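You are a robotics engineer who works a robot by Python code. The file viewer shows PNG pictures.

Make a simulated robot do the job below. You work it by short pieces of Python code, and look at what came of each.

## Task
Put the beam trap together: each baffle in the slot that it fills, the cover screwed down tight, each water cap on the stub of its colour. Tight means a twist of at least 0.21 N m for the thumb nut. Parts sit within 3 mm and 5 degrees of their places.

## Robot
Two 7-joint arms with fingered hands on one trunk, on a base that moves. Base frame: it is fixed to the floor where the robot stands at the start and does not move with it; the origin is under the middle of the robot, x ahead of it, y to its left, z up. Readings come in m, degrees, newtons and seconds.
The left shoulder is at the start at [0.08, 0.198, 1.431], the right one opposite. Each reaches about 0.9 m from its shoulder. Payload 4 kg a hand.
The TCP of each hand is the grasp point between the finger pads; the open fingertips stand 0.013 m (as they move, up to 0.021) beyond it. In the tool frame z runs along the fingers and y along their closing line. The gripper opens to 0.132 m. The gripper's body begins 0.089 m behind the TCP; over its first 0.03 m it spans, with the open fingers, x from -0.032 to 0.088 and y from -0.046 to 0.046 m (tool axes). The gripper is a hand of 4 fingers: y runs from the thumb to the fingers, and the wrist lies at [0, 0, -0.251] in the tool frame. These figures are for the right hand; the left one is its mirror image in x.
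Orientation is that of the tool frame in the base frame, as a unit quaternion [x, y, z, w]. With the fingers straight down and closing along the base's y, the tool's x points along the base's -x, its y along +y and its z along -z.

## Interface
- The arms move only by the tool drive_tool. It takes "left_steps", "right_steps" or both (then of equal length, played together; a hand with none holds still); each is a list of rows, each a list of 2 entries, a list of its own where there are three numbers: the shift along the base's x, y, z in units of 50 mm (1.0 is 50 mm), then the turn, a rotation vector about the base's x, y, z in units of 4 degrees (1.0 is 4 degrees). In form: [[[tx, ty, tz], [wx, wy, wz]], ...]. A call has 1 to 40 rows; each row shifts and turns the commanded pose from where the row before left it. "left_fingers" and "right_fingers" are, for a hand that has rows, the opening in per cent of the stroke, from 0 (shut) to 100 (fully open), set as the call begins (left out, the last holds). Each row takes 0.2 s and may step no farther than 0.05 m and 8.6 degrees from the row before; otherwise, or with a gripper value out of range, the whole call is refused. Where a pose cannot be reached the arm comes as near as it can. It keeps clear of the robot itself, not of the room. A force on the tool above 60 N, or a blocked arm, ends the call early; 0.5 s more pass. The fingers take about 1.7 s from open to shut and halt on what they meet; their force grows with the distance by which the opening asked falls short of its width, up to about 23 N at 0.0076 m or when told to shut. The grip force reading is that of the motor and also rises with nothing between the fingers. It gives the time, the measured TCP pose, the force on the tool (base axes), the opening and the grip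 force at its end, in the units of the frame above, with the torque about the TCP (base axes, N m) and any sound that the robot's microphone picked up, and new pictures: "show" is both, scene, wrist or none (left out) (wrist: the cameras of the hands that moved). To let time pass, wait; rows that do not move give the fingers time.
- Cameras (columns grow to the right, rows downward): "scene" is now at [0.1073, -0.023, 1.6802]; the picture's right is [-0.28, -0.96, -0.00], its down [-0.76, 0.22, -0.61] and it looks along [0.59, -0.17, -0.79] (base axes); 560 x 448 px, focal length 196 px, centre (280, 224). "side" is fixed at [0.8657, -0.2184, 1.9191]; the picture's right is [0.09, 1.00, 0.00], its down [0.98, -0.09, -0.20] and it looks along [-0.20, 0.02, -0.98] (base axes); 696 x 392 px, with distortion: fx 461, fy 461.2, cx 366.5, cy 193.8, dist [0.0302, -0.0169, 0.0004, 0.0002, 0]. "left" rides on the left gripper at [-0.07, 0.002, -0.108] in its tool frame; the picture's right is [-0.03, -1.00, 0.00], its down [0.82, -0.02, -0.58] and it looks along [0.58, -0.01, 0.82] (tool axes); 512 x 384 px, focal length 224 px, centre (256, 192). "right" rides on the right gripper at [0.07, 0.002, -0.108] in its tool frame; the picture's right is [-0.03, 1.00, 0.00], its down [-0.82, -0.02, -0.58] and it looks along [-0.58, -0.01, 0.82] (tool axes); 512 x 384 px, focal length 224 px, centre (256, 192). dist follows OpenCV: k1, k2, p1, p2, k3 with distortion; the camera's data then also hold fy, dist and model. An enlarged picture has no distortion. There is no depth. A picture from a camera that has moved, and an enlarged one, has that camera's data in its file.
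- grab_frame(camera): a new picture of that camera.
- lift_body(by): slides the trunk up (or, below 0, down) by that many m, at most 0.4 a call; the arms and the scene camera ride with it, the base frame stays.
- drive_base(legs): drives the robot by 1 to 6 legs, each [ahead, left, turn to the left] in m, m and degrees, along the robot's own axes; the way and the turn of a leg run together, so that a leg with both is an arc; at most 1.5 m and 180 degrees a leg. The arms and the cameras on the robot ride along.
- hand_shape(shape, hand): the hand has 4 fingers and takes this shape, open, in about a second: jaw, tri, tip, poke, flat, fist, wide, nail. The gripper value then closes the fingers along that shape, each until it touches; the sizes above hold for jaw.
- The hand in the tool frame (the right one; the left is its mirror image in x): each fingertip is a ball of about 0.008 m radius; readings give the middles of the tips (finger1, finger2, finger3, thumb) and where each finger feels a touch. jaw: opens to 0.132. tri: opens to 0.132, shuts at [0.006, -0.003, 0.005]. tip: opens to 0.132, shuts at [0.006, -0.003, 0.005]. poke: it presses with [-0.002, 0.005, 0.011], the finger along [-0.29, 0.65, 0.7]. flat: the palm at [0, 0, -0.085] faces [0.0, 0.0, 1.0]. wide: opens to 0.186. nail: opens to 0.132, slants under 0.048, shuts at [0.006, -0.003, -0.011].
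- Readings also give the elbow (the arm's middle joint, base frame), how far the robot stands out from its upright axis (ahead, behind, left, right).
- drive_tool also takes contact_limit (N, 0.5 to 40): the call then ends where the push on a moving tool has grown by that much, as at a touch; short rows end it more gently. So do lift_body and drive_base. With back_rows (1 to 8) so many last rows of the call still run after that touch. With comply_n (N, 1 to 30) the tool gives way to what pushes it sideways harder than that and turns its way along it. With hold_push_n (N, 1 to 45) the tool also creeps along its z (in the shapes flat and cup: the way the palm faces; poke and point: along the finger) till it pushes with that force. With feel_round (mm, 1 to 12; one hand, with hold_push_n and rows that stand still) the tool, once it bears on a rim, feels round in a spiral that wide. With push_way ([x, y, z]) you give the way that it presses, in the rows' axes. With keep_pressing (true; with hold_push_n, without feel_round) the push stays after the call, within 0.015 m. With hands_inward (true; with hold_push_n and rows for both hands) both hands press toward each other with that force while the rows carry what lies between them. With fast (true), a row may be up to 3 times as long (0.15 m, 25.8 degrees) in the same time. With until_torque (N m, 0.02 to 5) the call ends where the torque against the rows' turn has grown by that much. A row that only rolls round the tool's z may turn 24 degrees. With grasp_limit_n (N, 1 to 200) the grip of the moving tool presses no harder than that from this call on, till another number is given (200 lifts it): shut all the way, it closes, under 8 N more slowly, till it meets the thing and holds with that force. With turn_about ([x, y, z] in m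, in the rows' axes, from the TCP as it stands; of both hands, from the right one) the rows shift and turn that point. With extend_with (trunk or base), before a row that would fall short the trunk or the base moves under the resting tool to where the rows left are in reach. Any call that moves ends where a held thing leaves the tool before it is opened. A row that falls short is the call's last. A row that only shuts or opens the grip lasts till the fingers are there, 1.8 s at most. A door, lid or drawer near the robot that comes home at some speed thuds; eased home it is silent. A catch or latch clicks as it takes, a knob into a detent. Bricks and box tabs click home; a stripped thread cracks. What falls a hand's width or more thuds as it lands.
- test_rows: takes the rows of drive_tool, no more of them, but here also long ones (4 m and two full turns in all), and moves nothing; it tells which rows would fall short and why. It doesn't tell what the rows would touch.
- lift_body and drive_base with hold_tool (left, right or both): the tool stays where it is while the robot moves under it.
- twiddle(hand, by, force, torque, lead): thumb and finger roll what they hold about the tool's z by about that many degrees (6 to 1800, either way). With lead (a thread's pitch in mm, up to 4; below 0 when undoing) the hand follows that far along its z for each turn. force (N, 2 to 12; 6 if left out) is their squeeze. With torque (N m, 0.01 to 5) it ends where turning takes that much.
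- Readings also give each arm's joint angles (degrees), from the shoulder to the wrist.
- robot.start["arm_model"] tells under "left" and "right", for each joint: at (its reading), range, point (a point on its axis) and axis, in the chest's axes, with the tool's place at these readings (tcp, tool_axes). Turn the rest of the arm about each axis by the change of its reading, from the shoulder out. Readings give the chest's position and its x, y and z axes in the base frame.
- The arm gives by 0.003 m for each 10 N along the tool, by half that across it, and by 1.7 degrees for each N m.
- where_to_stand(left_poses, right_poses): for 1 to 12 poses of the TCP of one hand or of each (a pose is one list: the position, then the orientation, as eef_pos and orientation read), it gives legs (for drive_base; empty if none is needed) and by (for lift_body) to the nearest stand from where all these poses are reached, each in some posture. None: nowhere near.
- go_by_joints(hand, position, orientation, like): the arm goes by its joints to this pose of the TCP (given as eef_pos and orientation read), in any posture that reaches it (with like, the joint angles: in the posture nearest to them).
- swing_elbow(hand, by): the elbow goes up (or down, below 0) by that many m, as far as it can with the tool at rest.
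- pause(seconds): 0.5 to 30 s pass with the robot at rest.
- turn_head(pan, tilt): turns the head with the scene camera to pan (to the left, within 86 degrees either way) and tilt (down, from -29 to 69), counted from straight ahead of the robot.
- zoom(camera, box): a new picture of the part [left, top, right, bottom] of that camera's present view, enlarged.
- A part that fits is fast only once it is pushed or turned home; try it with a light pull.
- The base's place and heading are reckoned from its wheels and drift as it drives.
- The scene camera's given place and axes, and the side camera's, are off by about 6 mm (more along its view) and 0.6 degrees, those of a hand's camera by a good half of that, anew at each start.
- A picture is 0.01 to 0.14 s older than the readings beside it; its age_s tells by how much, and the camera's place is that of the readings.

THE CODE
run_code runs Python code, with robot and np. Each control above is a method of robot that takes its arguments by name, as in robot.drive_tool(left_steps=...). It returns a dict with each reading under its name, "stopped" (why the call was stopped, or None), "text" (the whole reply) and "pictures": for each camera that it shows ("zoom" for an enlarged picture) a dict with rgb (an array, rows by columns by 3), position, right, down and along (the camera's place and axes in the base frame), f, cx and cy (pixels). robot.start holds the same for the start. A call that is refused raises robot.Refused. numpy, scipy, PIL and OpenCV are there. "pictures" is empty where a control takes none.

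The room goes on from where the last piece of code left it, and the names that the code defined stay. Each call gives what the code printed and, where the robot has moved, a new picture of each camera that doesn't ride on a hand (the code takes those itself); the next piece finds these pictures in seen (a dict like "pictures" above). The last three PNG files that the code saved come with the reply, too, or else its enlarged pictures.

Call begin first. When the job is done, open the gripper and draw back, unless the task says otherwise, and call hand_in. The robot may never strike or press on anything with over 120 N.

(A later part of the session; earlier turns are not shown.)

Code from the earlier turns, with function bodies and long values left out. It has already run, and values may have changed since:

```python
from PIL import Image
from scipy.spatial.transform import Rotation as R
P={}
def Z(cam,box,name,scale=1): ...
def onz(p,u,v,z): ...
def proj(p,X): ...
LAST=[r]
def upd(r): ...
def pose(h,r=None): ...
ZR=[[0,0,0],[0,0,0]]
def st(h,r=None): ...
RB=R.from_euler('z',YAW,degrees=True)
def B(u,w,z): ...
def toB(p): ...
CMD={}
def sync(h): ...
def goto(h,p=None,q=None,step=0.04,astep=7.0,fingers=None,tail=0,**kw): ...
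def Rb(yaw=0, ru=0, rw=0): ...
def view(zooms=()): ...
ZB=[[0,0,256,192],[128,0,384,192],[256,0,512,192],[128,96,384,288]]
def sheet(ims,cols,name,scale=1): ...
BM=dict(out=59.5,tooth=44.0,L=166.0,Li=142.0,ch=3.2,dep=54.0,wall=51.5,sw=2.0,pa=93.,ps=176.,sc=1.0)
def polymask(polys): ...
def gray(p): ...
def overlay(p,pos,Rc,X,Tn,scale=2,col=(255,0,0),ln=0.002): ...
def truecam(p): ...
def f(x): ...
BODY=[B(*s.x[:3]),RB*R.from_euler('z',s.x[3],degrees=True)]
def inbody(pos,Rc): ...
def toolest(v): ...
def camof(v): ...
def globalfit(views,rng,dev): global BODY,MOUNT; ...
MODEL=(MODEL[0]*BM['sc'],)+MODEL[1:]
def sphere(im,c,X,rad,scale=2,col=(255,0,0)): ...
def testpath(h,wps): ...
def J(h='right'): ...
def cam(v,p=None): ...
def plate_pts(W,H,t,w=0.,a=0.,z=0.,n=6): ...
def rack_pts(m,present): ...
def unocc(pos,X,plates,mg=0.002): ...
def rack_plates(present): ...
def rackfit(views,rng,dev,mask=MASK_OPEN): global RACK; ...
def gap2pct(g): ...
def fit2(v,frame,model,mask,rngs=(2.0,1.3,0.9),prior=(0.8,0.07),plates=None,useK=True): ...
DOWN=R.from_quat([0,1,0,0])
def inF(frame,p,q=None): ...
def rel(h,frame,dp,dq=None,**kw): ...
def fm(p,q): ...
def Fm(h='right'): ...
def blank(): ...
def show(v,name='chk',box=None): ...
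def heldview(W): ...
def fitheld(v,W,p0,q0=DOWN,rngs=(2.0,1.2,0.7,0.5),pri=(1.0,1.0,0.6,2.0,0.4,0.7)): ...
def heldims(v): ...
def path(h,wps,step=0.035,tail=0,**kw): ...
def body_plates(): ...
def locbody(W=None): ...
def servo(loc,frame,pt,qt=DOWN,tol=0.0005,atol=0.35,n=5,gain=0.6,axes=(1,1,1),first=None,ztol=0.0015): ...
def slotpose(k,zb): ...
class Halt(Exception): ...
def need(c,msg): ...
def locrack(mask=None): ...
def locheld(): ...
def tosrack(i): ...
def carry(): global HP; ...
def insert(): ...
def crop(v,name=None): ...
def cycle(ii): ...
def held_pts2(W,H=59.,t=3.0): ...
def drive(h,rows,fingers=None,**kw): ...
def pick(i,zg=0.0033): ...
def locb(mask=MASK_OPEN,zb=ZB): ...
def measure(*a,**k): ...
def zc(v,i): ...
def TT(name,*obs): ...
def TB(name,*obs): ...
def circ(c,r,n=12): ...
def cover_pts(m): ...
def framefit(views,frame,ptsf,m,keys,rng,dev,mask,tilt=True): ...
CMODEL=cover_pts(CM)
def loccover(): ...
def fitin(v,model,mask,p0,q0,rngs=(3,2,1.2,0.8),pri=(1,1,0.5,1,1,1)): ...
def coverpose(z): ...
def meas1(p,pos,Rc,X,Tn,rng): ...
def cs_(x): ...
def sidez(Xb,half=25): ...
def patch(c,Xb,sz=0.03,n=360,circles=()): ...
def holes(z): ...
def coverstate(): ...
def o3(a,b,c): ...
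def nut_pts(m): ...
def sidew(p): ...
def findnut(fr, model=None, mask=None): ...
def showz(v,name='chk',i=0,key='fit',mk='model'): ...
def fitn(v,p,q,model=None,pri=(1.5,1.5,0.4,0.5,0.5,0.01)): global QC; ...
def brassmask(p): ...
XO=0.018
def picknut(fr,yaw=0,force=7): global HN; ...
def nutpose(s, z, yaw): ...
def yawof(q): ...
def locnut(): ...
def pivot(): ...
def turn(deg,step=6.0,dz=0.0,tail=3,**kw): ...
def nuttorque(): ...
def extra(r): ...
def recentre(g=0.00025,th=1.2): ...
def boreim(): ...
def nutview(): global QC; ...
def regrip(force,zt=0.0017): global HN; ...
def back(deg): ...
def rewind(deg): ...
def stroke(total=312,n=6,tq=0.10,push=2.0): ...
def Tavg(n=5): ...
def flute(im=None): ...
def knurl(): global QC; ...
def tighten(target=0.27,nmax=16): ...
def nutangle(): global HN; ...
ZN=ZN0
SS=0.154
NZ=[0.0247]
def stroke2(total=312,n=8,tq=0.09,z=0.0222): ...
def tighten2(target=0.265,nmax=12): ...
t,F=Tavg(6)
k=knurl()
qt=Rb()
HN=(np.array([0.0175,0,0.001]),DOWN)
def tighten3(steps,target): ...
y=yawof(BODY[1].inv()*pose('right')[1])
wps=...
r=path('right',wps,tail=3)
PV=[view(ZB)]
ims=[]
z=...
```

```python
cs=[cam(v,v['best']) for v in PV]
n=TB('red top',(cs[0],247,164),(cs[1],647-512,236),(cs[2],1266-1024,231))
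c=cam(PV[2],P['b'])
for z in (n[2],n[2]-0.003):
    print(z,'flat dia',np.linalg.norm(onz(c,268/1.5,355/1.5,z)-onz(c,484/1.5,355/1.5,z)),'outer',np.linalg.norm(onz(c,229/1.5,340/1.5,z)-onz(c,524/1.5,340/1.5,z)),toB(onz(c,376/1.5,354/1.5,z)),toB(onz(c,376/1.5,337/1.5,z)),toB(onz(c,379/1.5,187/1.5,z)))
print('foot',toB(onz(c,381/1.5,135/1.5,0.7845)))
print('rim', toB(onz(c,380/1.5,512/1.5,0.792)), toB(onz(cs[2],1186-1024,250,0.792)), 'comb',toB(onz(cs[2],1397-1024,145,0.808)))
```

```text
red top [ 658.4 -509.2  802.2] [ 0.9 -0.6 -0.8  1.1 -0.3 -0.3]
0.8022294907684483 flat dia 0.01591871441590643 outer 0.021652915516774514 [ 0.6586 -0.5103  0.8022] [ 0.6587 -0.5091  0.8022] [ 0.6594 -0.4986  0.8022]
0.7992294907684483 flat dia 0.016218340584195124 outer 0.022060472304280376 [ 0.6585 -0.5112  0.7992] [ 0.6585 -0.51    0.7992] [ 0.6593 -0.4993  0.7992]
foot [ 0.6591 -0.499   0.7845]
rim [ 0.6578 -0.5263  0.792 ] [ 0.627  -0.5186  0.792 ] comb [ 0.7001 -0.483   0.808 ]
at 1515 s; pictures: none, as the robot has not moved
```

```python
a_,b_=circ([0,0,-3],11.0,36); c_,d_=circ([0,0,0],8.0,20); CAPM=(np.r_[a_,c_]/1000,np.r_[b_,d_],np.array(['e']*56))
MASK_CAP=polymask([[(115,610),(200,345),(340,275),(420,252),(452,285),(460,400),(400,450),(365,610)],[(630,610),(610,450),(540,400),(540,285),(575,250),(680,262),(790,325),(840,610)],[(0,590),(1024,590),(1024,768),(0,768)]])
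MASK_NUT=MASK_CAP
def findcap(fr): return findnut(fr,CAPM,MASK_CAP)
def pickcap(fr,yaw,yoff):
    global HN
    fr[1]=RB*R.from_euler('z',yaw,degrees=True)
    r=goto('right',*inF(fr,[XO,yoff,0.024]),step=0.008,fingers=gap2pct(27.5),tail=3); need(not r['stopped'],'approach')
    p,q,v=servo(lambda:findcap(fr),fr,[XO,yoff,0.019],tol=0.0007,n=5,ztol=0.003); showz(v,'b')
    r=rel('right',fr,[0.4*(XO-p[0]),0.4*(yoff-p[1]),0.003-p[2]],step=0.002,tail=4,contact_limit=3); p,q,v=findcap(fr); need(not r['stopped'],'touch')
    p,q,v=servo(lambda:findcap(fr),fr,[XO,yoff,-0.0005],tol=0.0006,n=4,ztol=0.0009,first=(p,q,v),atol=0.6)
    print(LAST[0].get('right_touch'))
    drive('right',[ZR],fingers=0,grasp_limit_n=7); r=drive('right',[ZR]*6); st('right'); print(r.get('right_touch')); p,q,v=findcap(fr)
    rel('right',fr,[0,0,0.005],step=0.002); r=rel('right',fr,[0,0,0.025],step=0.005,tail=5); print(Fm(),r['right_finger_gap'],r.get('right_touch'))
    v=view(ZN); HN=fitn(v,p,q,CAPM,pri=(1.5,1.5,0.4,1.5,3,0.01)); showz(v,'a',1,'hfit','hmodel')
RED=[B(0.6586,-0.5101,0.8024),RB]
# at yaw -90 the frame's y points along +u
pickcap(RED,-90,0.0008)
```

```text
nut [ 657.7 -509.3  802.4] tool [18.5  3.2 24.4] [-0.09  0.02 -0.06] 56 0.26 F [ 0.16 -0.17  0.1 ]
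nut [ 658.2 -510.2  802.4] tool [17.3  1.7 20.7] [-0.1   0.04 -0.07] 56 0.26 F [ 0.26  0.21 -0.22]
nut [ 658.2 -509.7  802.4] tool [18.4  0.8 19. ] [-0.07  0.05 -0.13] 56 0.26 F [ 0.03 -0.16 -0.21]
nut [ 658.6 -509.5  802.4] tool [17.7  0.8  2.8] [-0.08  0.06 -0.04] 51 0.12 F [ 0.38 -0.14  0.06]
nut [ 659.1 -509.8  802.4] tool [18.3  0.8  1. ] [-0.12 -0.01 -0.05] 51 0.11 F [-0.16  0.35 -0.01]
nut [ 659.  -510.3  802.4] tool [18.   0.6  0.1] [-0.1   0.09 -0.04] 51 0.11 F [0.4  0.17 0.41]
None
right t 1525.2 p [ 0.5452 -0.6455  0.8025] rpy [  -0.16   -0.02 -101.28] F [0.3, -0.2, 0.0] M [-0.02, 0.0, -0.03] gap 0.0128 gf 7.1 stop None
[[0.0182, 0.0119, 0.0038], None, None, [0.018, -0.0106, 0.004]]
nut [ 660.3 -511.   802.4] tool [17.4 -0.8  0.1] [-0.1   0.09 -0.04] 50 0.24 F [ 0.06 -0.12 -0.02]
[-0.06  0.32 -0.04] 0.0128 [[0.0183, 0.0125, 0.0039], None, None, [0.0195, -0.009, 0.0035]]
in hand [17.8 -0.8 -0. ] [ 1.01 -1.32 -0.04] 49 0.17
at 1529 s; pictures: scene, side, b.png, a.png
```

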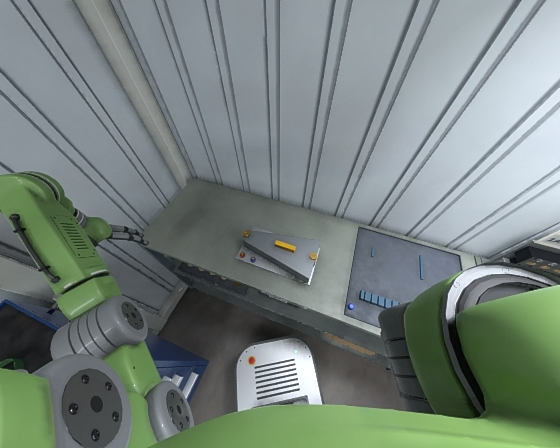

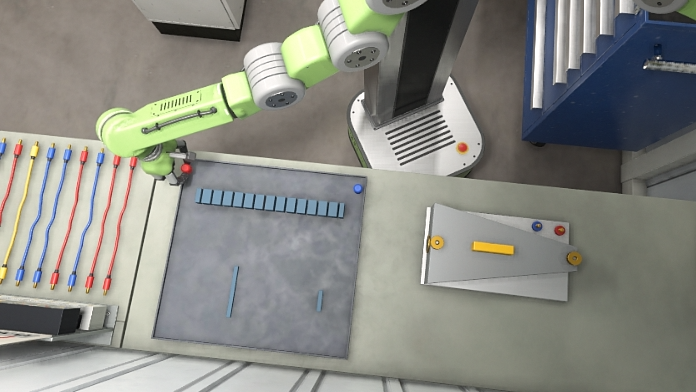

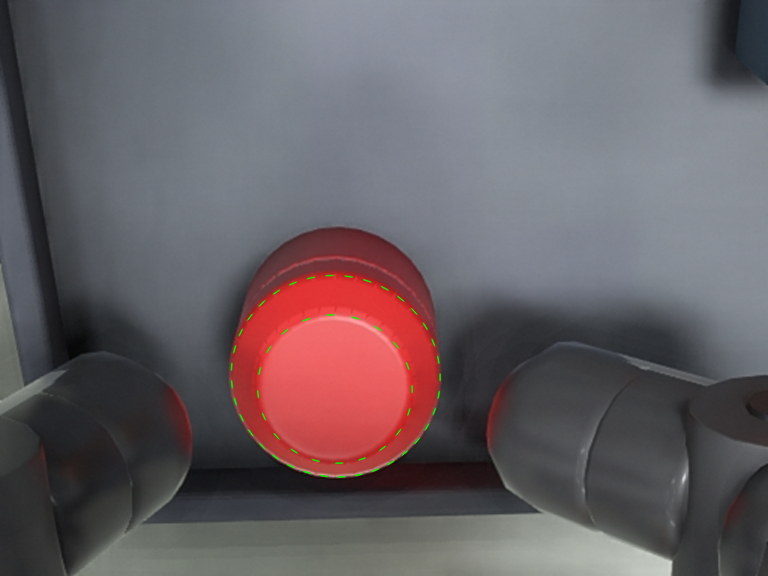

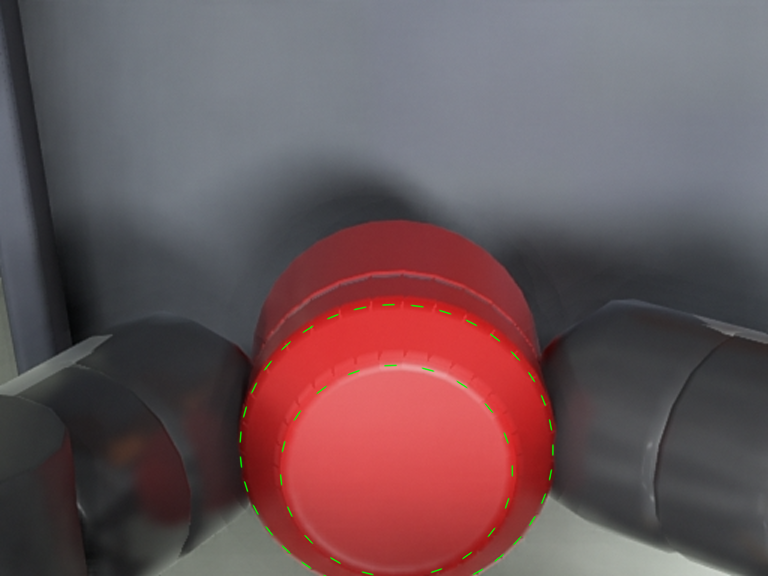

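```python
STUB={'red':np.array([-0.0721,0.1501]),'blue':np.array([-0.0762,0.0952])}
def cappose(xy,z,yaw):   # the cap's top centre in the body's frame
    q=R.from_euler('z',yaw,degrees=True); return inF(BODY,np.r_[xy,z]+q.apply(HN[0]),q*DOWN)
S_=STUB['red']; Y0=160
pb=toB(CMD['right'][0])
wps=[(B(pb[0]+0.01,pb[1]+0.02,0.88),Rb(-85)),(B(0.80,-0.25,0.91),Rb(-10)),(B(0.84,0.0,0.93),Rb(55)),(B(0.79,0.20,0.93),Rb(110)),cappose(S_+[-0.02,0],0.06,Y0)]
r=path('right',wps,step=0.03); J(); need(not r['stopped'],'x')
print(testpath('right',[cappose(S_,-0.04,Y0)]))
r=goto('right',*cappose(S_+[-0.022,0],0.0,Y0),step=0.008,tail=3,contact_limit=4); J()
PL=(np.r_[MODEL[0][MODEL[2]=='plate'],CMODEL[0][:40]+[0,0,0.005],CMODEL[0][104:114]+[0,0,0.005]],np.r_[MODEL[1][MODEL[2]=='plate'],CMODEL[1][:40],CMODEL[1][104:114]])
v=view(ZB+[[200,40,296,112]]); c=camof(v); v['fit']=inbody(*c)
X=np.concatenate([circ([*STUB[k],-0.056],0.012,24)[0] for k in STUB]+[circ([*STUB[k],-0.0428],0.0035,12)[0] for k in STUB]); Tn=np.concatenate([circ([0,0,0],1,n)[1] for n in (24,24,12,12)])
v['model']=(np.r_[X,PL[0]],np.r_[Tn,PL[1]]); show(v); showz(v,'a',4)
```

```text
[0.6753 0.4207 0.9113] [-35.0, 22.6, 25.0, 56.4, 48.0, -131.3, -136.6] 1.3678
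every row is in reach
right 
[0.673  0.4149 0.8518] [-34.9, 23.9, 17.3, 54.5, 39.9, -117.9, -144.8] 1.3678
at 1544 s; pictures: scene, side, chk.png, a.png
```

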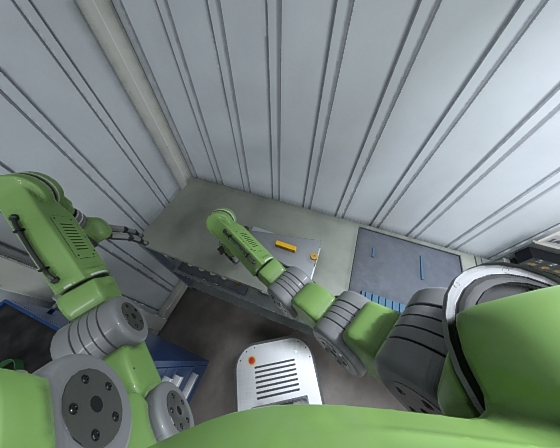

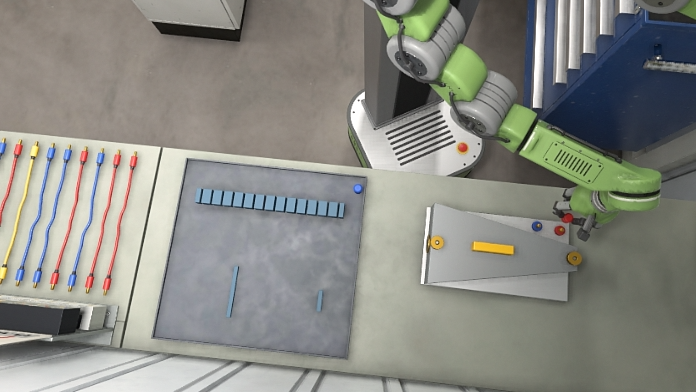

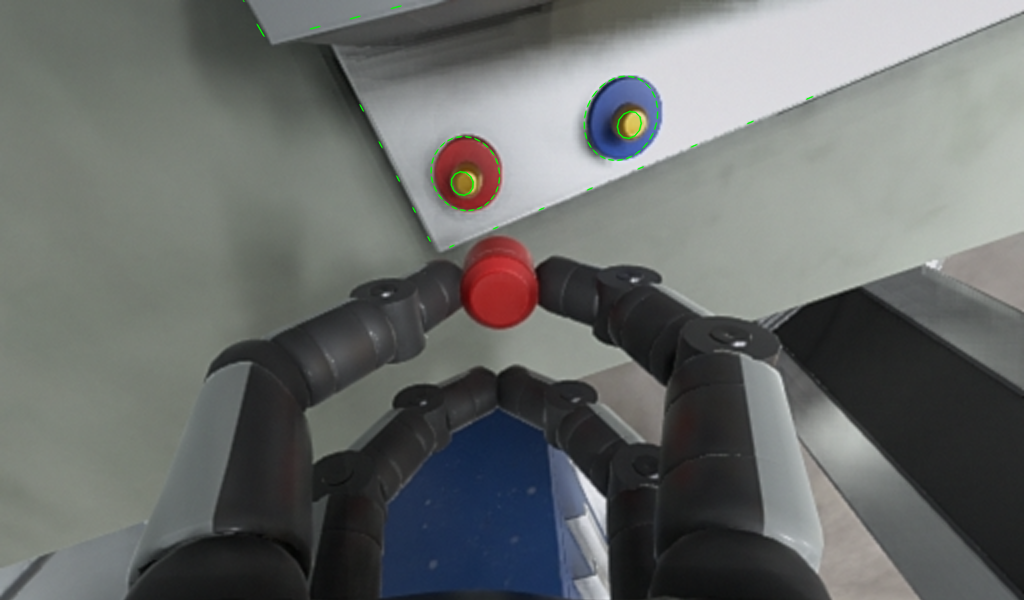

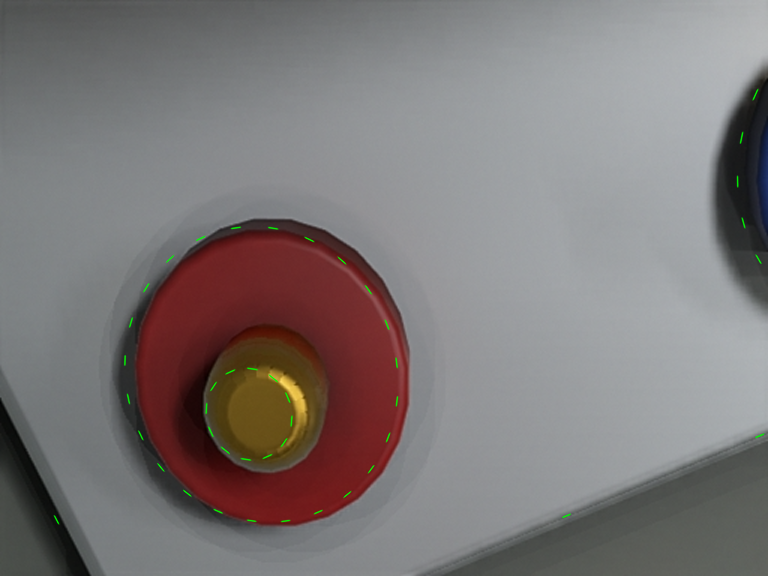

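```python
def stubmodel(skip=()):
    X=[];Tn=[]
    for k in STUB:
        if k in skip: continue
        a,b=circ([*STUB[k],-0.056],0.012,28); X.append(a);Tn.append(b)
    s=np.linspace(-0.05,0.17,22); X.append(np.stack([0*s-BM['pa']/1000,s,0*s-0.0602],1)); Tn.append(np.tile([0,1.,0],(22,1)))
    s=np.linspace(-0.09,-0.045,10); X.append(np.stack([s,0*s+BM['ps']/1000,0*s-0.0602],1)); Tn.append(np.tile([1.,0,0],(10,1)))
    X=np.concatenate(X); return X,np.concatenate(Tn),np.array(['e']*len(X))
SM=stubmodel()
MASK_HC=polymask([[(115,610),(200,345),(340,275),(430,252),(455,255),(465,230),(535,230),(545,250),(680,262),(790,325),(845,610)],[(0,590),(1024,590),(1024,768),(0,768)]])
def loccap():
    v=view(ZB); p,q=fit2(v,BODY,SM,MASK_HC,useK=False,prior=(0.8,0.07),rngs=(2.0,1.3,1.0))
    pn=p-(q*DOWN.inv()).apply(HN[0]); e=(q*DOWN.inv()).as_euler('xyz',degrees=True)
    print('cap top',np.round((pn-np.r_[S_,0])*1000,1),np.round(e,1),v['q'],'F',np.round(BODY[1].inv().apply(Fm()),1)); return pn,q,v
def setcap():
    global HN
    v=view(ZN); HN=fitn(v,HN[0],DOWN,CAPM,pri=(1.5,1.5,0.3,1.5,3,0.01)); p,q,v=loccap()
    r=rel('right',BODY,np.r_[S_,-0.018]-p,step=0.005,tail=3,contact_limit=4); need(not r['stopped'],'x')
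    QY=R.from_euler('z',Y0,degrees=True)*DOWN
    p,q,v=servo(loccap,BODY,np.r_[S_,-0.021],QY,tol=0.0006,atol=0.6); show(v)
    need(np.linalg.norm(p[:2]-S_)<0.0016,'aim')
    for it in range(16):
        F=BODY[1].inv().apply(Fm())
        if p[2]>-0.027: e=S_-p[:2]; e=np.where(np.abs(e)>0.0007,e*0.4,0)
        else: e=np.where(np.abs(F[:2])>1.0,np.sign(F[:2])*0.0003,0)
        r=rel('right',BODY,[e[0],e[1],-0.0013],tail=4); p,q,v=loccap(); ex=[l for l in extra(r) if 'allow' not in l]
        if ex: print(ex)
        if Fm()[2]>3.0: break
    v=view(ZN); fitn(v,HN[0],DOWN,CAPM,pri=(1.5,1.5,1.0,1.5,3,0.01)); showz(v,'a',1,'hfit','hmodel')
setcap()
```

```text
in hand [18.  -0.8 -1. ] [ 1.32  0.57 -0.  ] 49 0.16
cap top [-23.5  -3.5   1.3] [  0.3  -0.2 159.8] (77, 0.23, array([ 0. ,  0.5, -0.4])) F [0.2 0.2 0.1]
cap top [  0.8  -1.1 -19.5] [  0.3  -0.1 159.9] (40, 0.23, array([ 0.1, -0.3, -0.3])) F [-0.4 -0.1 -0.2]
cap top [  0.1   0.4 -18.8] [  0.3  -0.2 159.9] (41, 0.17, array([-0.2, -0.1, -0.2])) F [ 0.3  0.  -0. ]
cap top [ -0.    0.2 -20.4] [  0.3  -0.2 159.9] (42, 0.29, array([-0.7, -0.2, -0.5])) F [-0.1  0.2 -0.3]
cap top [ -0.3   0.3 -21.7] [  0.3  -0.2 159.9] (40, 0.25, array([-0.5, -0.2, -0.2])) F [-0.  -0.2 -0.4]
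cap top [  0.1   0.2 -23.1] [  0.4  -0.2 160. ] (39, 0.19, array([-0.6, -0.9, -0.2])) F [0.1 0.3 0.3]
cap top [  0.    0.3 -23.8] [  0.3  -0.1 159.9] (39, 0.29, array([-0.3,  0.1, -0.7])) F [ 0.2 -0.1 -0.2]
cap top [ -0.3   0.3 -25.6] [  0.3  -0.  159.9] (38, 0.27, array([-1. ,  0.2, -0.4])) F [-0.3 -0.8  0.3]
cap top [  0.4   0.4 -26.5] [  0.4  -0.1 159.8] (35, 0.18, array([-0.4, -0.2,  0. ])) F [-0.8 -1.1  1.1]
cap top [  0.5   0.4 -27.4] [  0.4  -0.  159.8] (34, 0.15, array([-0.6,  0.3,  0.5])) F [-0.7 -1.2  1.2]
cap top [ -0.1  -0.3 -29.1] [  0.4  -0.2 159.9] (34, 0.17, array([ 0.1,  0.1, -0.4])) F [-0.5 -0.8  0.4]
cap top [ -0.3  -0.5 -30.6] [  0.3  -0.  159.9] (33, 0.29, array([-0.8,  0.2, -0. ])) F [-0.6 -0.9 -0. ]
cap top [  0.5  -0.2 -32. ] [  0.4  -0.1 159.8] (34, 0.38, array([-0.3, -0.4, -0.1])) F [-0.9 -1.4  0.1]
cap top [ -0.1  -0.4 -32.5] [  0.4  -0.1 159.9] (35, 0.21, array([-0.4,  0.2,  0.2])) F [-0.5 -0.9  0.4]
cap top [  0.4  -0.2 -33.9] [  0.4  -0.1 159.8] (33, 0.17, array([-0.1,  0.1, -0.2])) F [-1.5 -1.5  0.4]
cap top [ -0.7  -0.4 -35.5] [  0.3  -0.1 159.9] (34, 0.19, array([-0.3,  0. ,  0.1])) F [-0.5 -0.2  0.3]
cap top [ -1.   -0.3 -35.9] [  0.3  -0.1 159.9] (33, 0.18, array([-0.8, -0.1,  0.1])) F [-0.3  0.1  0.9]
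cap top [ -1.3  -0.1 -37. ] [  0.3   0.  159.9] (33, 0.23, array([ 0. , -0.4, -0.4])) F [-0.7  0.   2.1]
cap top [ -1.   -0.2 -38. ] [  0.2   0.  160. ] (32, 0.24, array([-0.3, -0.4, -0.2])) F [-1.1 -0.2  3.9]
in hand [18.8 -0.7 -3.7] [-0.87  1.5   0.  ] 33 0.15
at 1565 s; pictures: scene, side, chk.png, a.png
```

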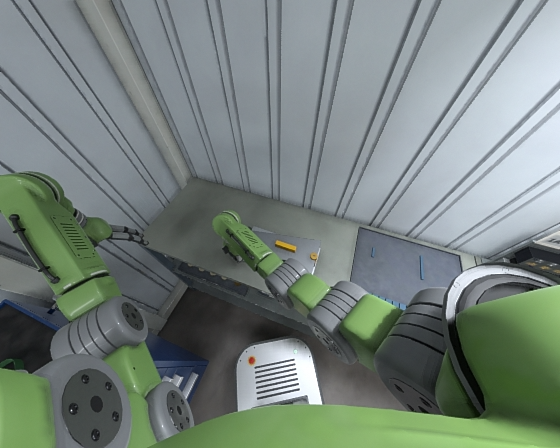

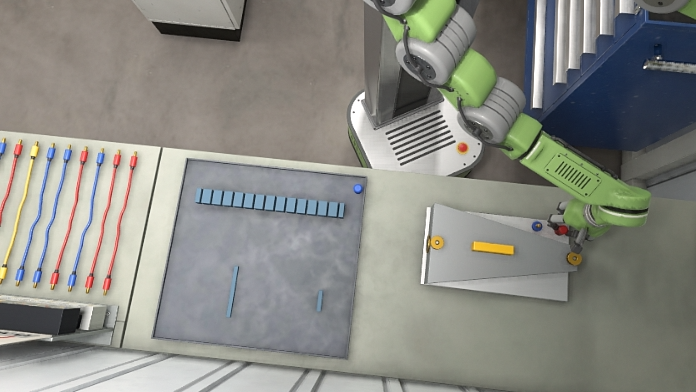

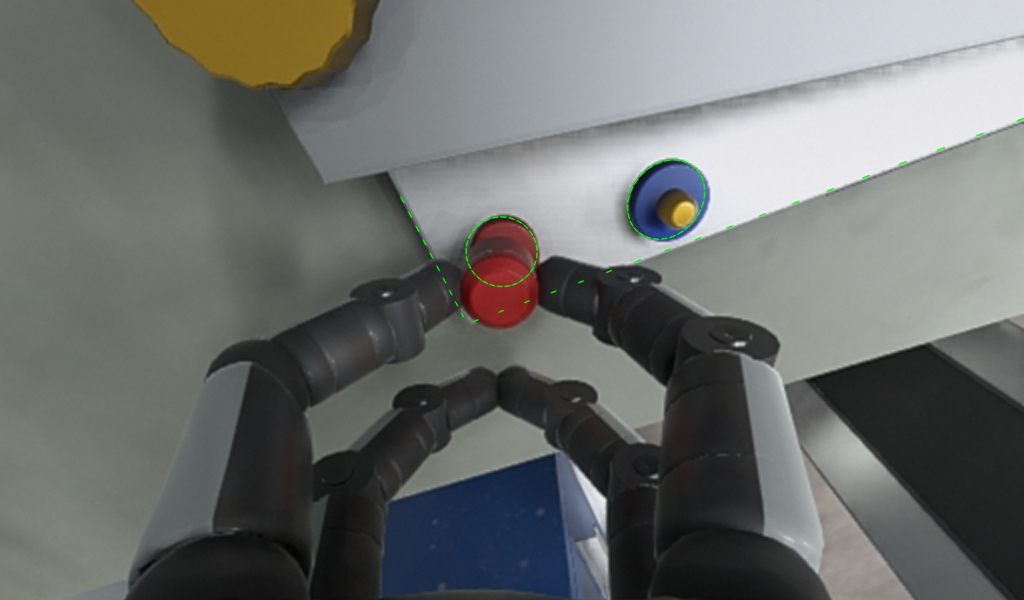

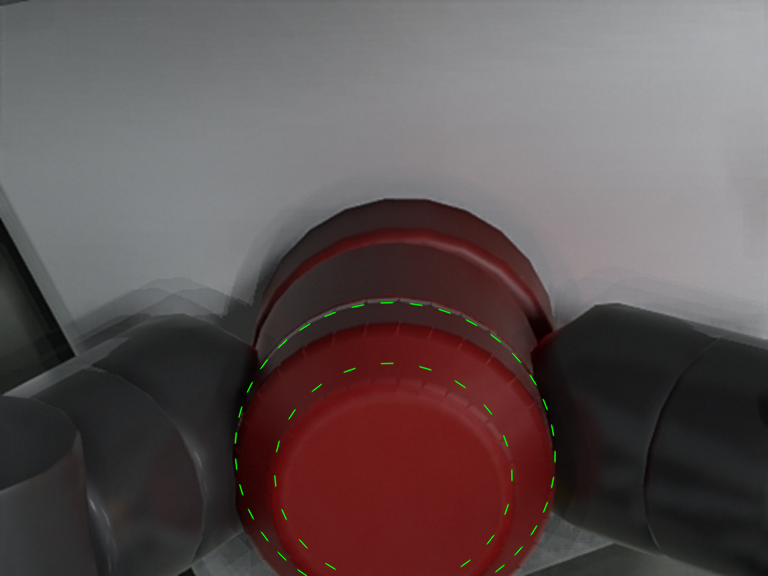

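```python
def presscap(force=15):
    drive('right',[ZR]*3,fingers=gap2pct(30)); rel('right',BODY,[0,0,0.026],step=0.005,tail=3)
    fr=[BODY[0]+BODY[1].apply(np.r_[S_,-0.038]),BODY[1]*R.from_euler('z',Y0,degrees=True)]
    p,q,v=findcap(fr); a=robot.zoom(camera='right',box=[208,90,294,154])['pictures']['zoom']['rgb']
    drive('right',[ZR]*2,fingers=0,grasp_limit_n=200)
    r=rel('right',fr,np.array([XO,0,0.017])-p,step=0.003,tail=4,contact_limit=3)
    for it in range(14):
        r=rel('right',fr,[0,0,-0.001],tail=4); pt=fr[1].inv().apply(pose('right')[0]-fr[0]); ex=[l for l in extra(r) if 'allow' not in l]
        print(np.round(pt*1000,1),np.round(Fm(),1),r['right_finger_gap'],ex)
        if Fm()[2]>force: break
    rel('right',fr,[0,0,0.012],step=0.004); drive('right',[ZR]*2,fingers=gap2pct(30))
    goto('right',*inF(fr,p),tail=3); p,q,v=findcap(fr); b=robot.zoom(camera='right',box=[208,90,294,154])['pictures']['zoom']['rgb']
    sheet([a,b],2,'a',1.3); return fr
frR=presscap()
```

```text
nut [710.5 411.5 813.6] tool [16.3 -0.2 23.1] [ 0.29 -0.07 -0.15] 56 0.26 F [ 0.03  0.   -0.09]
STOPPED: stopped in row 5 (right hand): the force on the tool changed by as much as was asked; the commanded pose now lies on the row's line, as far along as the tool got
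[16.1 -1.3 19.7] [-0.4  0.8  3.5] 0.0 []
[16.1 -1.3 19.7] [-0.3  0.6  3.4] 0.0 []
[16.1 -1.5 19.6] [-0.8 -1.2  5.9] 0.0 []
[16.2 -1.7 19.5] [-1.3 -2.4  8.5] 0.0 []
[16.1 -1.9 19.4] [-2.4 -3.8 12. ] 0.0 []
[16.1 -2.5 19.8] [-3.  -4.8 14.4] 0.0 []
[16.  -2.4 19.8] [-4.  -3.4 14.6] 0.0 []
[16.  -2.8 19.6] [-4.  -4.9 16.6] 0.0 []
nut [711.2 411.7 813.6] tool [17.7  1.1 22.7] [-0.33  0.05 -0.08] 56 0.24 F [-0.12  0.09 -0.26]
at 1586 s; pictures: scene, side, a.png
```

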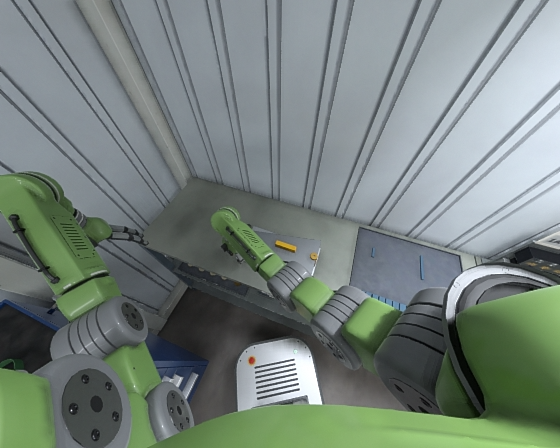

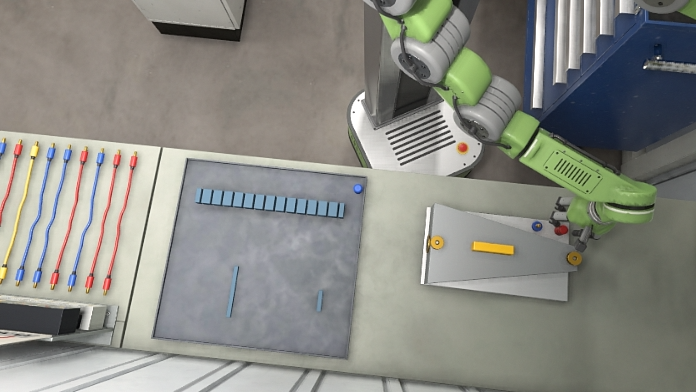

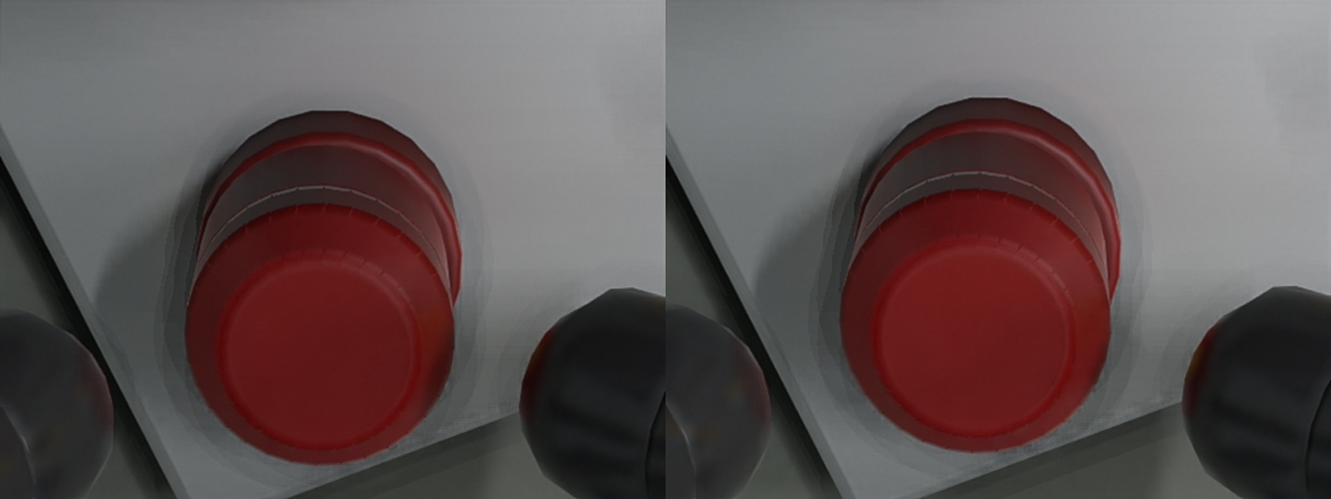

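```python
CAPZ=-0.034
def pulltest(fr):
    fr[0]=BODY[0]+BODY[1].apply(np.r_[S_,CAPZ])
    p,q,v=findcap(fr); p,q,v=servo(lambda:findcap(fr),fr,[XO,0,0.016],tol=0.0008,n=3,ztol=0.004,first=(p,q,v),atol=0.8)
    r=rel('right',fr,[0,0,-0.002-p[2]],step=0.003,tail=4,contact_limit=4)
    drive('right',[ZR],fingers=0,grasp_limit_n=7); r=drive('right',[ZR]*6); print(Fm(),r.get('right_touch')); a=robot.zoom(camera='right',box=[208,100,294,164])['pictures']['zoom']['rgb']
    for it in range(3):
        r=rel('right',fr,[0,0,0.001],tail=4); print(round(pose('right')[0][2],4),Fm())
        if Fm()[2]<-2: break
    b=robot.zoom(camera='right',box=[208,100,294,164])['pictures']['zoom']['rgb']
    for it in range(7):
        r=rel('right',fr,[0,0,-0.001],tail=4); print(round(pose('right')[0][2],4),Fm(),[l for l in extra(r) if 'allow' not in l])
        if Fm()[2]>3: break
    drive('right',[ZR]*3,fingers=gap2pct(30)); rel('right',fr,[0,0,0.024],step=0.005,tail=3); c=robot.zoom(camera='right',box=[208,90,294,154])['pictures']['zoom']['rgb']
    sheet([a,b,c],3,'a')
pulltest(frR)
```

```text
nut [712.8 410.9 817.6] tool [19.5  0.8 18.7] [-0.33  0.05 -0.08] 56 0.08 F [-0.12  0.09 -0.26]
nut [712.1 410.7 817.6] tool [17.8  0.8 17.5] [-0.33 -0.01 -0.05] 56 0.13 F [-0.1   0.05 -0.24]
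nut [712.4 410.4 817.6] tool [17.5  0.2 15.5] [-0.34 -0.01 -0.12] 56 0.09 F [ 0.    0.1  -0.19]
[-0.09 -0.53 -0.13] [[0.0182, 0.0103, 0.0049], None, None, [0.0186, -0.0117, 0.0043]]
0.8166 [-1.62 -0.45  0.2 ]
0.8182 [-0.81 -0.24 -0.84]
0.8189 [-1.69 -0.66 -3.03]
0.8187 [-0.81 -0.55 -1.66] []
0.8181 [-2.44 -1.56  0.05] []
0.8178 [-3.55 -2.13  0.61] []
0.8177 [-3.8  -1.34  0.73] []
0.8169 [-4.02 -2.45  1.94] []
0.8167 [-3.44 -1.62  3.35] []
at 1608 s; pictures: scene, side, a.png
```

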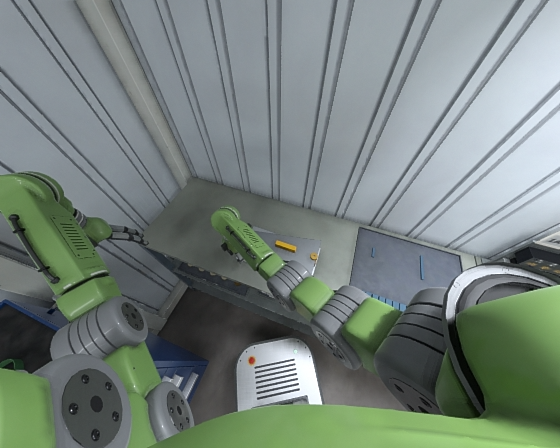

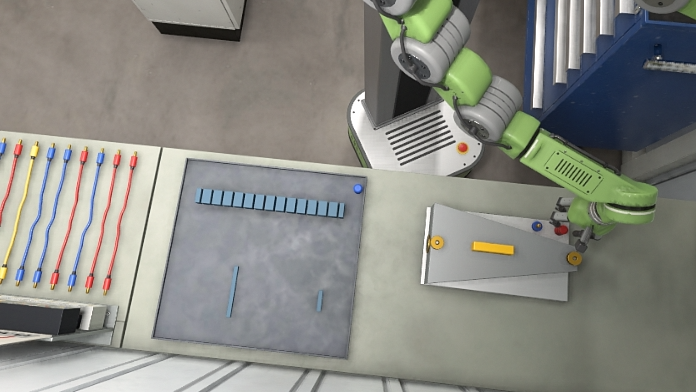

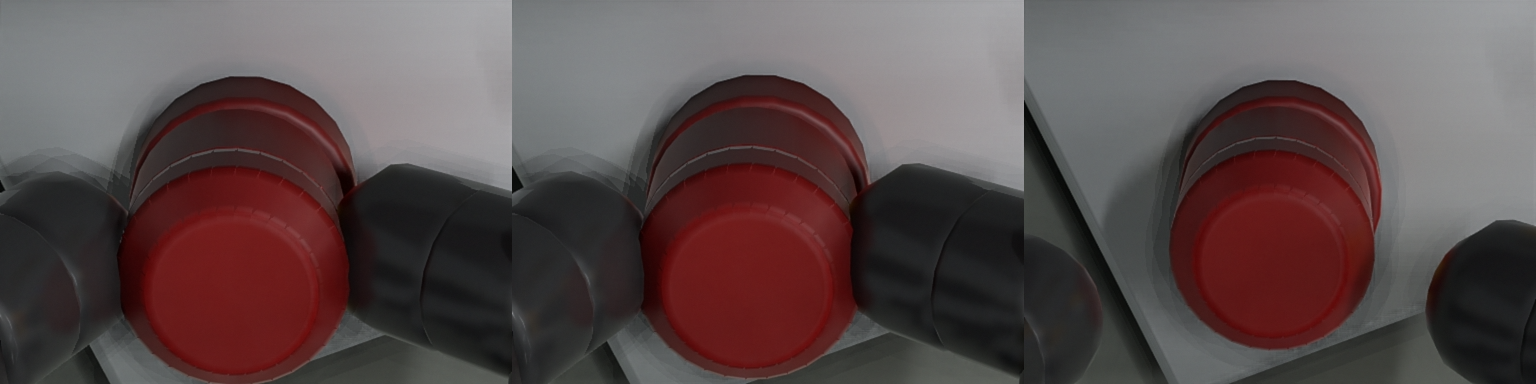

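```python
pbz=toB(onz(sidew(P['z1']),337,181,0.8045)); print(pbz, toB(onz(sidew(P['z2']),349,200,0.8045)))
sync('right'); rel('right',BODY,[-0.005,0,0.09],step=0.015)
r=path('right',[(B(0.78,0.22,0.935),Rb(120)),(B(0.84,0.03,0.925),Rb(90)),(B(0.84,-0.07,0.87),Rb(90))],step=0.03); J(); need(not r['stopped'],'x')
r=upd(robot.lift_body(by=0.05)); sync('right'); sync('left'); J()
BLUE=[B(pbz[0],pbz[1],0.8045),RB*R.from_euler('z',90,degrees=True)]
wps=[(B(0.80,-0.07,0.86),Rb(90)),(B(0.72,-0.07,0.845),Rb(90)),inF(BLUE,[XO,0,0.03])]
print(testpath('right',wps+[inF(BLUE,[XO,0,-0.003])]))
r=path('right',wps,step=0.012,tail=3); J(); print(r['stopped'])
if not r['stopped']:
    p,q,v=findcap(BLUE); showz(v,'a')
```

```text
[ 0.6588 -0.0879  0.8045] [ 0.6576 -0.5076  0.8045]
[ 0.8408 -0.0707  0.8706] [32.9, -10.2, 39.3, 76.9, 50.2, -134.7, -133.3] 1.3671
[ 0.8396 -0.0707  0.9209] [32.9, -8.6, 36.1, 79.2, 51.1, -135.9, -132.4] 1.418
every row is in reach
right 
[ 0.6598 -0.0692  0.8349] [35.4, -37.4, 25.8, 103.5, 36.6, -111.7, -149.6] 1.4183
None
nut [658.7 -89.6 804.5] tool [20.2  0.1 30.2] [-0.24 -0.06  0.33] 55 0.1 F [0.09 0.08 0.15]
at 1623 s; pictures: scene, side, a.png
```

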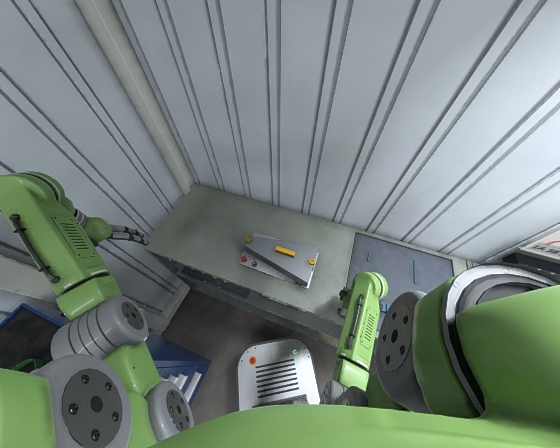

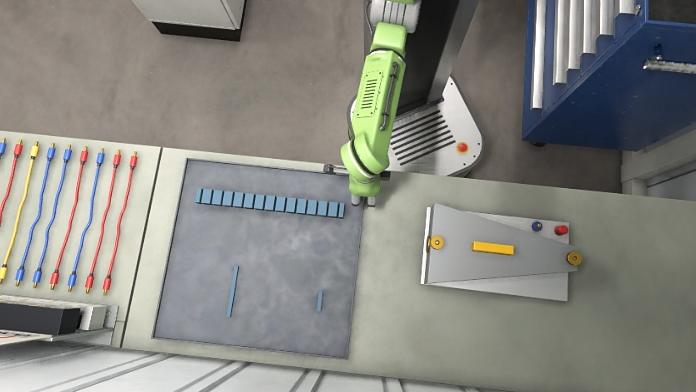

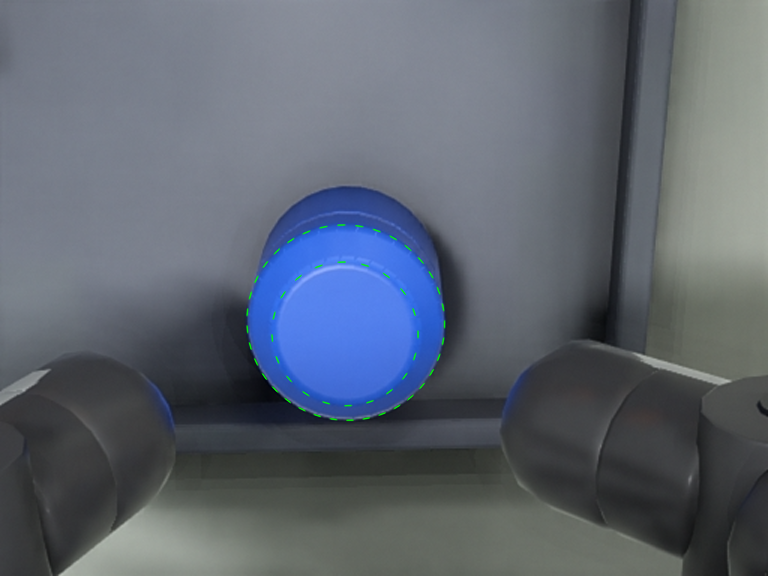

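```python
def pickcap(fr,yaw,yoff):
    global HN
    r=goto('right',*inF(fr,[XO,yoff,0.022]),step=0.008,fingers=gap2pct(27.5),tail=3); need(not r['stopped'],'approach')
    p,q,v=servo(lambda:findcap(fr),fr,[XO,yoff,0.018],tol=0.0007,n=5,ztol=0.003)
    r=rel('right',fr,[0.4*(XO-p[0]),0.4*(yoff-p[1]),0.001-p[2]],step=0.002,tail=4,contact_limit=3); p,q,v=findcap(fr); need(not r['stopped'],'touch')
    p,q,v=servo(lambda:findcap(fr),fr,[XO,yoff,-0.002],tol=0.0006,n=4,ztol=0.0009,first=(p,q,v),atol=0.6)
    print(LAST[0].get('right_touch'))
    drive('right',[ZR],fingers=0,grasp_limit_n=7); r=drive('right',[ZR]*6); st('right'); print(r.get('right_touch')); p,q,v=findcap(fr)
    rel('right',fr,[0,0,0.005],step=0.002); r=rel('right',fr,[0,0,0.025],step=0.005,tail=5); print(Fm(),r['right_finger_gap'],r.get('right_touch'))
    v=view(ZN); HN=fitn(v,p,q,CAPM,pri=(1.5,1.5,0.4,1.5,3,0.01)); showz(v,'a',1,'hfit','hmodel')
pickcap(BLUE,90,-0.0008)
r=path('right',[(B(0.72,-0.07,0.85),Rb(90)),(B(0.80,-0.07,0.89),Rb(90)),(B(0.84,-0.05,0.97),Rb(90))],step=0.015); J(); print(r['stopped'])
```

```text
nut [658.7 -89.5 804.5] tool [17.1  0.3 22.1] [-0.28 -0.02  0.3 ] 56 0.09 F [ 0.12 -0.17  0.06]
nut [658.8 -89.2 804.5] tool [18.3 -0.4 18.1] [-0.12 -0.05  0.37] 56 0.08 F [-0.33 -0.14 -0.38]
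nut [658.7 -89.1 804.5] tool [17.8 -0.4 17.7] [-0.2   0.   -0.23] 56 0.1 F [ 0.14  0.04 -0.09]
nut [658.2 -89.5 804.5] tool [19.5 -1.1 -0.6] [-0.17  0.03 -0.19] 51 0.11 F [ 0.09 -0.15 -0.15]
nut [658.8 -88.8 804.5] tool [17.2 -0.3  0.1] [-0.2  -0.03 -0.18] 48 0.11 F [-0.14 -0.31 -0.17]
nut [657.8 -88.9 804.5] tool [17.6 -0.  -1. ] [-0.15  0.03 -0.24] 47 0.09 F [ 0.08 -0.1  -0.15]
nut [658.3 -89.2 804.5] tool [18.2 -1.4 -2.3] [-0.2   0.01 -0.19] 49 0.09 F [-0.03 -0.03 -0.42]
None
right t 1633.6 p [ 0.6342 -0.1968  0.802 ] rpy [-0.16 -0.02 78.55] F [0.3, -1.4, 0.0] M [0.03, 0.0, 0.01] gap 0.0118 gf 7.3 stop None
[[0.018, 0.0128, 0.0042], None, None, [0.0196, -0.0089, 0.0038]]
nut [658.1 -88.1 804.5] tool [17.2 -1.6 -2.4] [-0.19  0.01 -0.19] 48 0.17 F [ 0.   -0.12 -0.17]
[0.18 0.1  0.05] 0.0112 [[0.0177, 0.0116, 0.0035], None, None, [0.0189, -0.0099, 0.0043]]
in hand [17.9 -1.2 -2.6] [-0.54 -3.47 -0.2 ] 46 0.15
[ 0.8406 -0.0505  0.9692] [30.0, -14.0, 49.9, 76.2, 58.9, -146.3, -121.2] 1.4176
None
at 1642 s; pictures: scene, side, a.png
```

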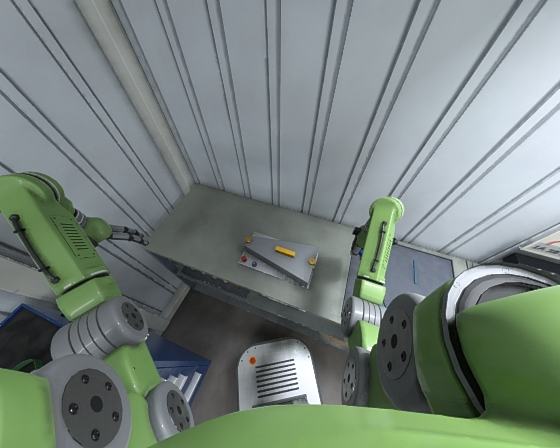

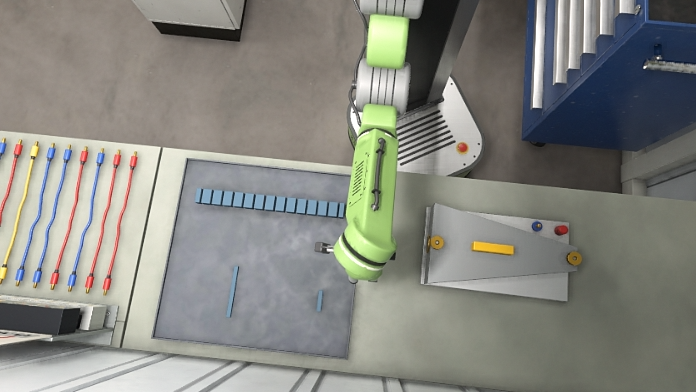

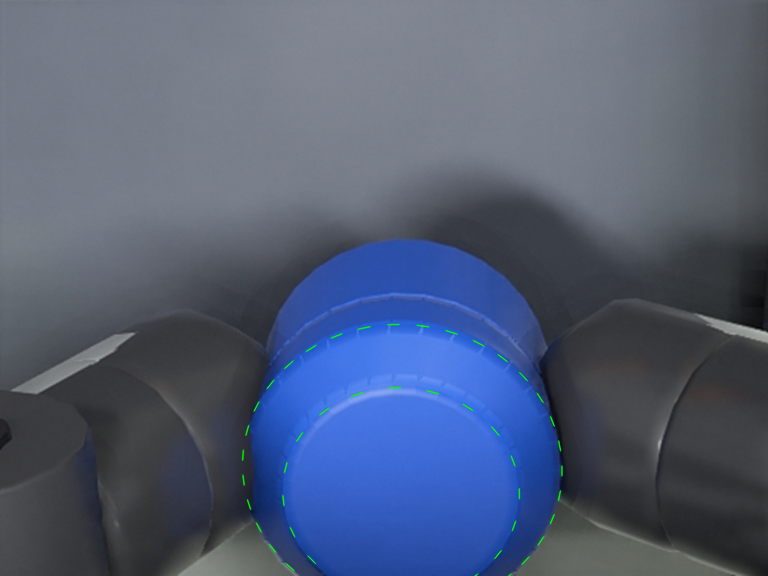

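```python
r=upd(robot.lift_body(by=-0.05)); sync('right'); sync('left'); J()
S_=STUB['blue']; Y0=160
r=path('right',[(B(0.84,0.03,0.93),Rb(95)),(B(0.79,0.20,0.93),Rb(125)),cappose(S_+[-0.02,0],0.07,Y0)],step=0.025); J(); need(not r['stopped'],'x')
r=goto('right',*cappose(S_+[-0.022,0],0.003,Y0),step=0.008,tail=3,contact_limit=4); J(); need(not r['stopped'],'x')
SM=stubmodel(skip=('red',))
def setcap():
    global HN
    v=view(ZN); HN=fitn(v,HN[0],DOWN,CAPM,pri=(1.5,1.5,0.3,0.5,0.7,0.01)); p,q,v=loccap(); show(v,'b')
    r=rel('right',BODY,np.r_[S_,-0.014]-p,step=0.005,tail=3,contact_limit=4); need(not r['stopped'],'x')
    QY=R.from_euler('z',Y0,degrees=True)*DOWN
    p,q,v=servo(loccap,BODY,np.r_[S_,-0.017],QY,tol=0.0006,atol=0.6); show(v)
    need(np.linalg.norm(p[:2]-S_)<0.0016,'aim')
    for it in range(18):
        F=BODY[1].inv().apply(Fm())
        if p[2]>-0.024: e=S_-p[:2]; e=np.where(np.abs(e)>0.0007,e*0.4,0)
        else: e=np.where(np.abs(F[:2])>1.0,np.sign(F[:2])*0.0003,0)
        r=rel('right',BODY,[e[0],e[1],-0.0013],tail=4); p,q,v=loccap(); ex=[l for l in extra(r) if 'allow' not in l]
        if ex: print(ex)
        if Fm()[2]>3.0: break
    v=view(ZN); fitn(v,HN[0],DOWN,CAPM,pri=(1.5,1.5,1.0,1.5,3,0.01)); showz(v,'a',1,'hfit','hmodel')
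setcap()
```

```text
[ 0.8395 -0.0507  0.9199] [30.0, -12.9, 47.8, 77.8, 60.0, -147.6, -120.2] 1.3681
[0.6709 0.3644 0.9176] [-32.5, 7.5, 36.6, 64.8, 53.6, -139.6, -133.8] 1.368
[0.6699 0.3639 0.852 ] [-32.6, 10.2, 26.2, 63.6, 43.2, -124.0, -144.0] 1.368
in hand [17.2 -0.8 -3.2] [ 0.19 -0.57 -0.  ] 46 0.15
cap top [-21.6   0.7   3.9] [ -0.1   0.  160.4] (53, 0.14, array([ 0.4, -0. ,  0.1])) F [-0.1  0.2  0.5]
cap top [ -0.6  -1.1 -14.1] [  0.    0.1 160.3] (20, 0.05, array([-0.1,  0.2, -0.6])) F [-0.2  0.1 -0.1]
cap top [ -0.6  -1.1 -15.5] [ -0.    0.  160.4] (20, 0.07, array([-0.3,  0.1, -0.4])) F [-0.  -0.2  0.2]
cap top [  0.4  -0.1 -17. ] [ -0.    0.1 160.4] (18, 0.05, array([-0.4,  0.4, -0. ])) F [-0.2 -0.2  0.2]
cap top [ -0.4   1.3 -18.5] [ -0.    0.  160.4] (19, 0.06, array([-0.1,  0.3, -0.5])) F [-0.   0.   0.1]
cap top [ -1.    0.6 -18.9] [ -0.1   0.  160.4] (20, 0.07, array([-0.3,  1.2,  0.3])) F [-0.3  0.  -0.2]
cap top [  1.    0.5 -20. ] [ -0.1   0.1 160.4] (12, 0.04, array([-0. ,  0.6,  0.4])) F [ 0.3 -0.2  0.1]
cap top [ -0.7   1.  -22.4] [  0.    0.1 160.3] (18, 0.05, array([-0.1,  0.5, -0. ])) F [-0.1  0.2 -0.5]
cap top [ -1.    0.9 -23.1] [ -0.    0.1 160.4] (18, 0.06, array([-0.5,  0.2, -0.2])) F [ 0.2 -0.1 -0.1]
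cap top [  0.1  -0.7 -24. ] [ -0.    0.  160.3] (13, 0.06, array([0. , 0.4, 0.3])) F [-0.1 -0.1 -0.1]
cap top [  1.6  -1.1 -23.3] [  0.    0.1 160.4] (12, 0.06, array([0. , 0.1, 0.1])) F [-0.3 -0.1  0. ]
cap top [  0.6  -0.9 -26. ] [ -0.1   0.1 160.4] (12, 0.06, array([0.2, 0.2, 0.1])) F [-0.2  0.3  0.1]
cap top [  0.3  -1.  -26.8] [ -0.1   0.1 160.4] (11, 0.04, array([-0.2,  0.2,  0.2])) F [-0.  -0.3  0.1]
cap top [  0.2  -1.  -27.4] [ -0.    0.1 160.4] (12, 0.03, array([ 0.2,  0.1, -0. ])) F [-0.1  0.3 -0.3]
cap top [ -0.1  -1.1 -29.8] [ -0.    0.  160.4] (11, 0.03, array([0.2, 0.2, 0. ])) F [0.1 0.3 0. ]
cap top [ -0.2  -0.  -31.8] [ -0.    0.  160.3] (12, 0.06, array([-0.1,  0.4,  0.4])) F [-0.1  0.2 -0.1]
cap top [ -0.2  -0.4 -32.5] [ -0.    0.1 160.4] (12, 0.05, array([-0.1,  0.5,  0.4])) F [-0.1 -0.1 -0. ]
cap top [ -0.4  -0.5 -34.2] [ -0.    0.1 160.4] (11, 0.02, array([-0. , -0.1, -0. ])) F [-0.1  0.1 -0.2]
cap top [ -1.1  -0.5 -34.6] [ -0.    0.1 160.3] (11, 0.07, array([-0.2, -0.1,  0. ])) F [ 0.5 -0.4  2.7]
cap top [ -1.3  -0.3 -35. ] [ -0.1   0.2 160.3] (11, 0.03, array([-0.2, -0. ,  0.1])) F [ 0.8 -0.5  3.8]
in hand [17.8 -1.  -4.6] [ 0.29 -0.7   0.  ] 44 0.1
at 1675 s; pictures: scene, side, b.png, chk.png, a.png
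```

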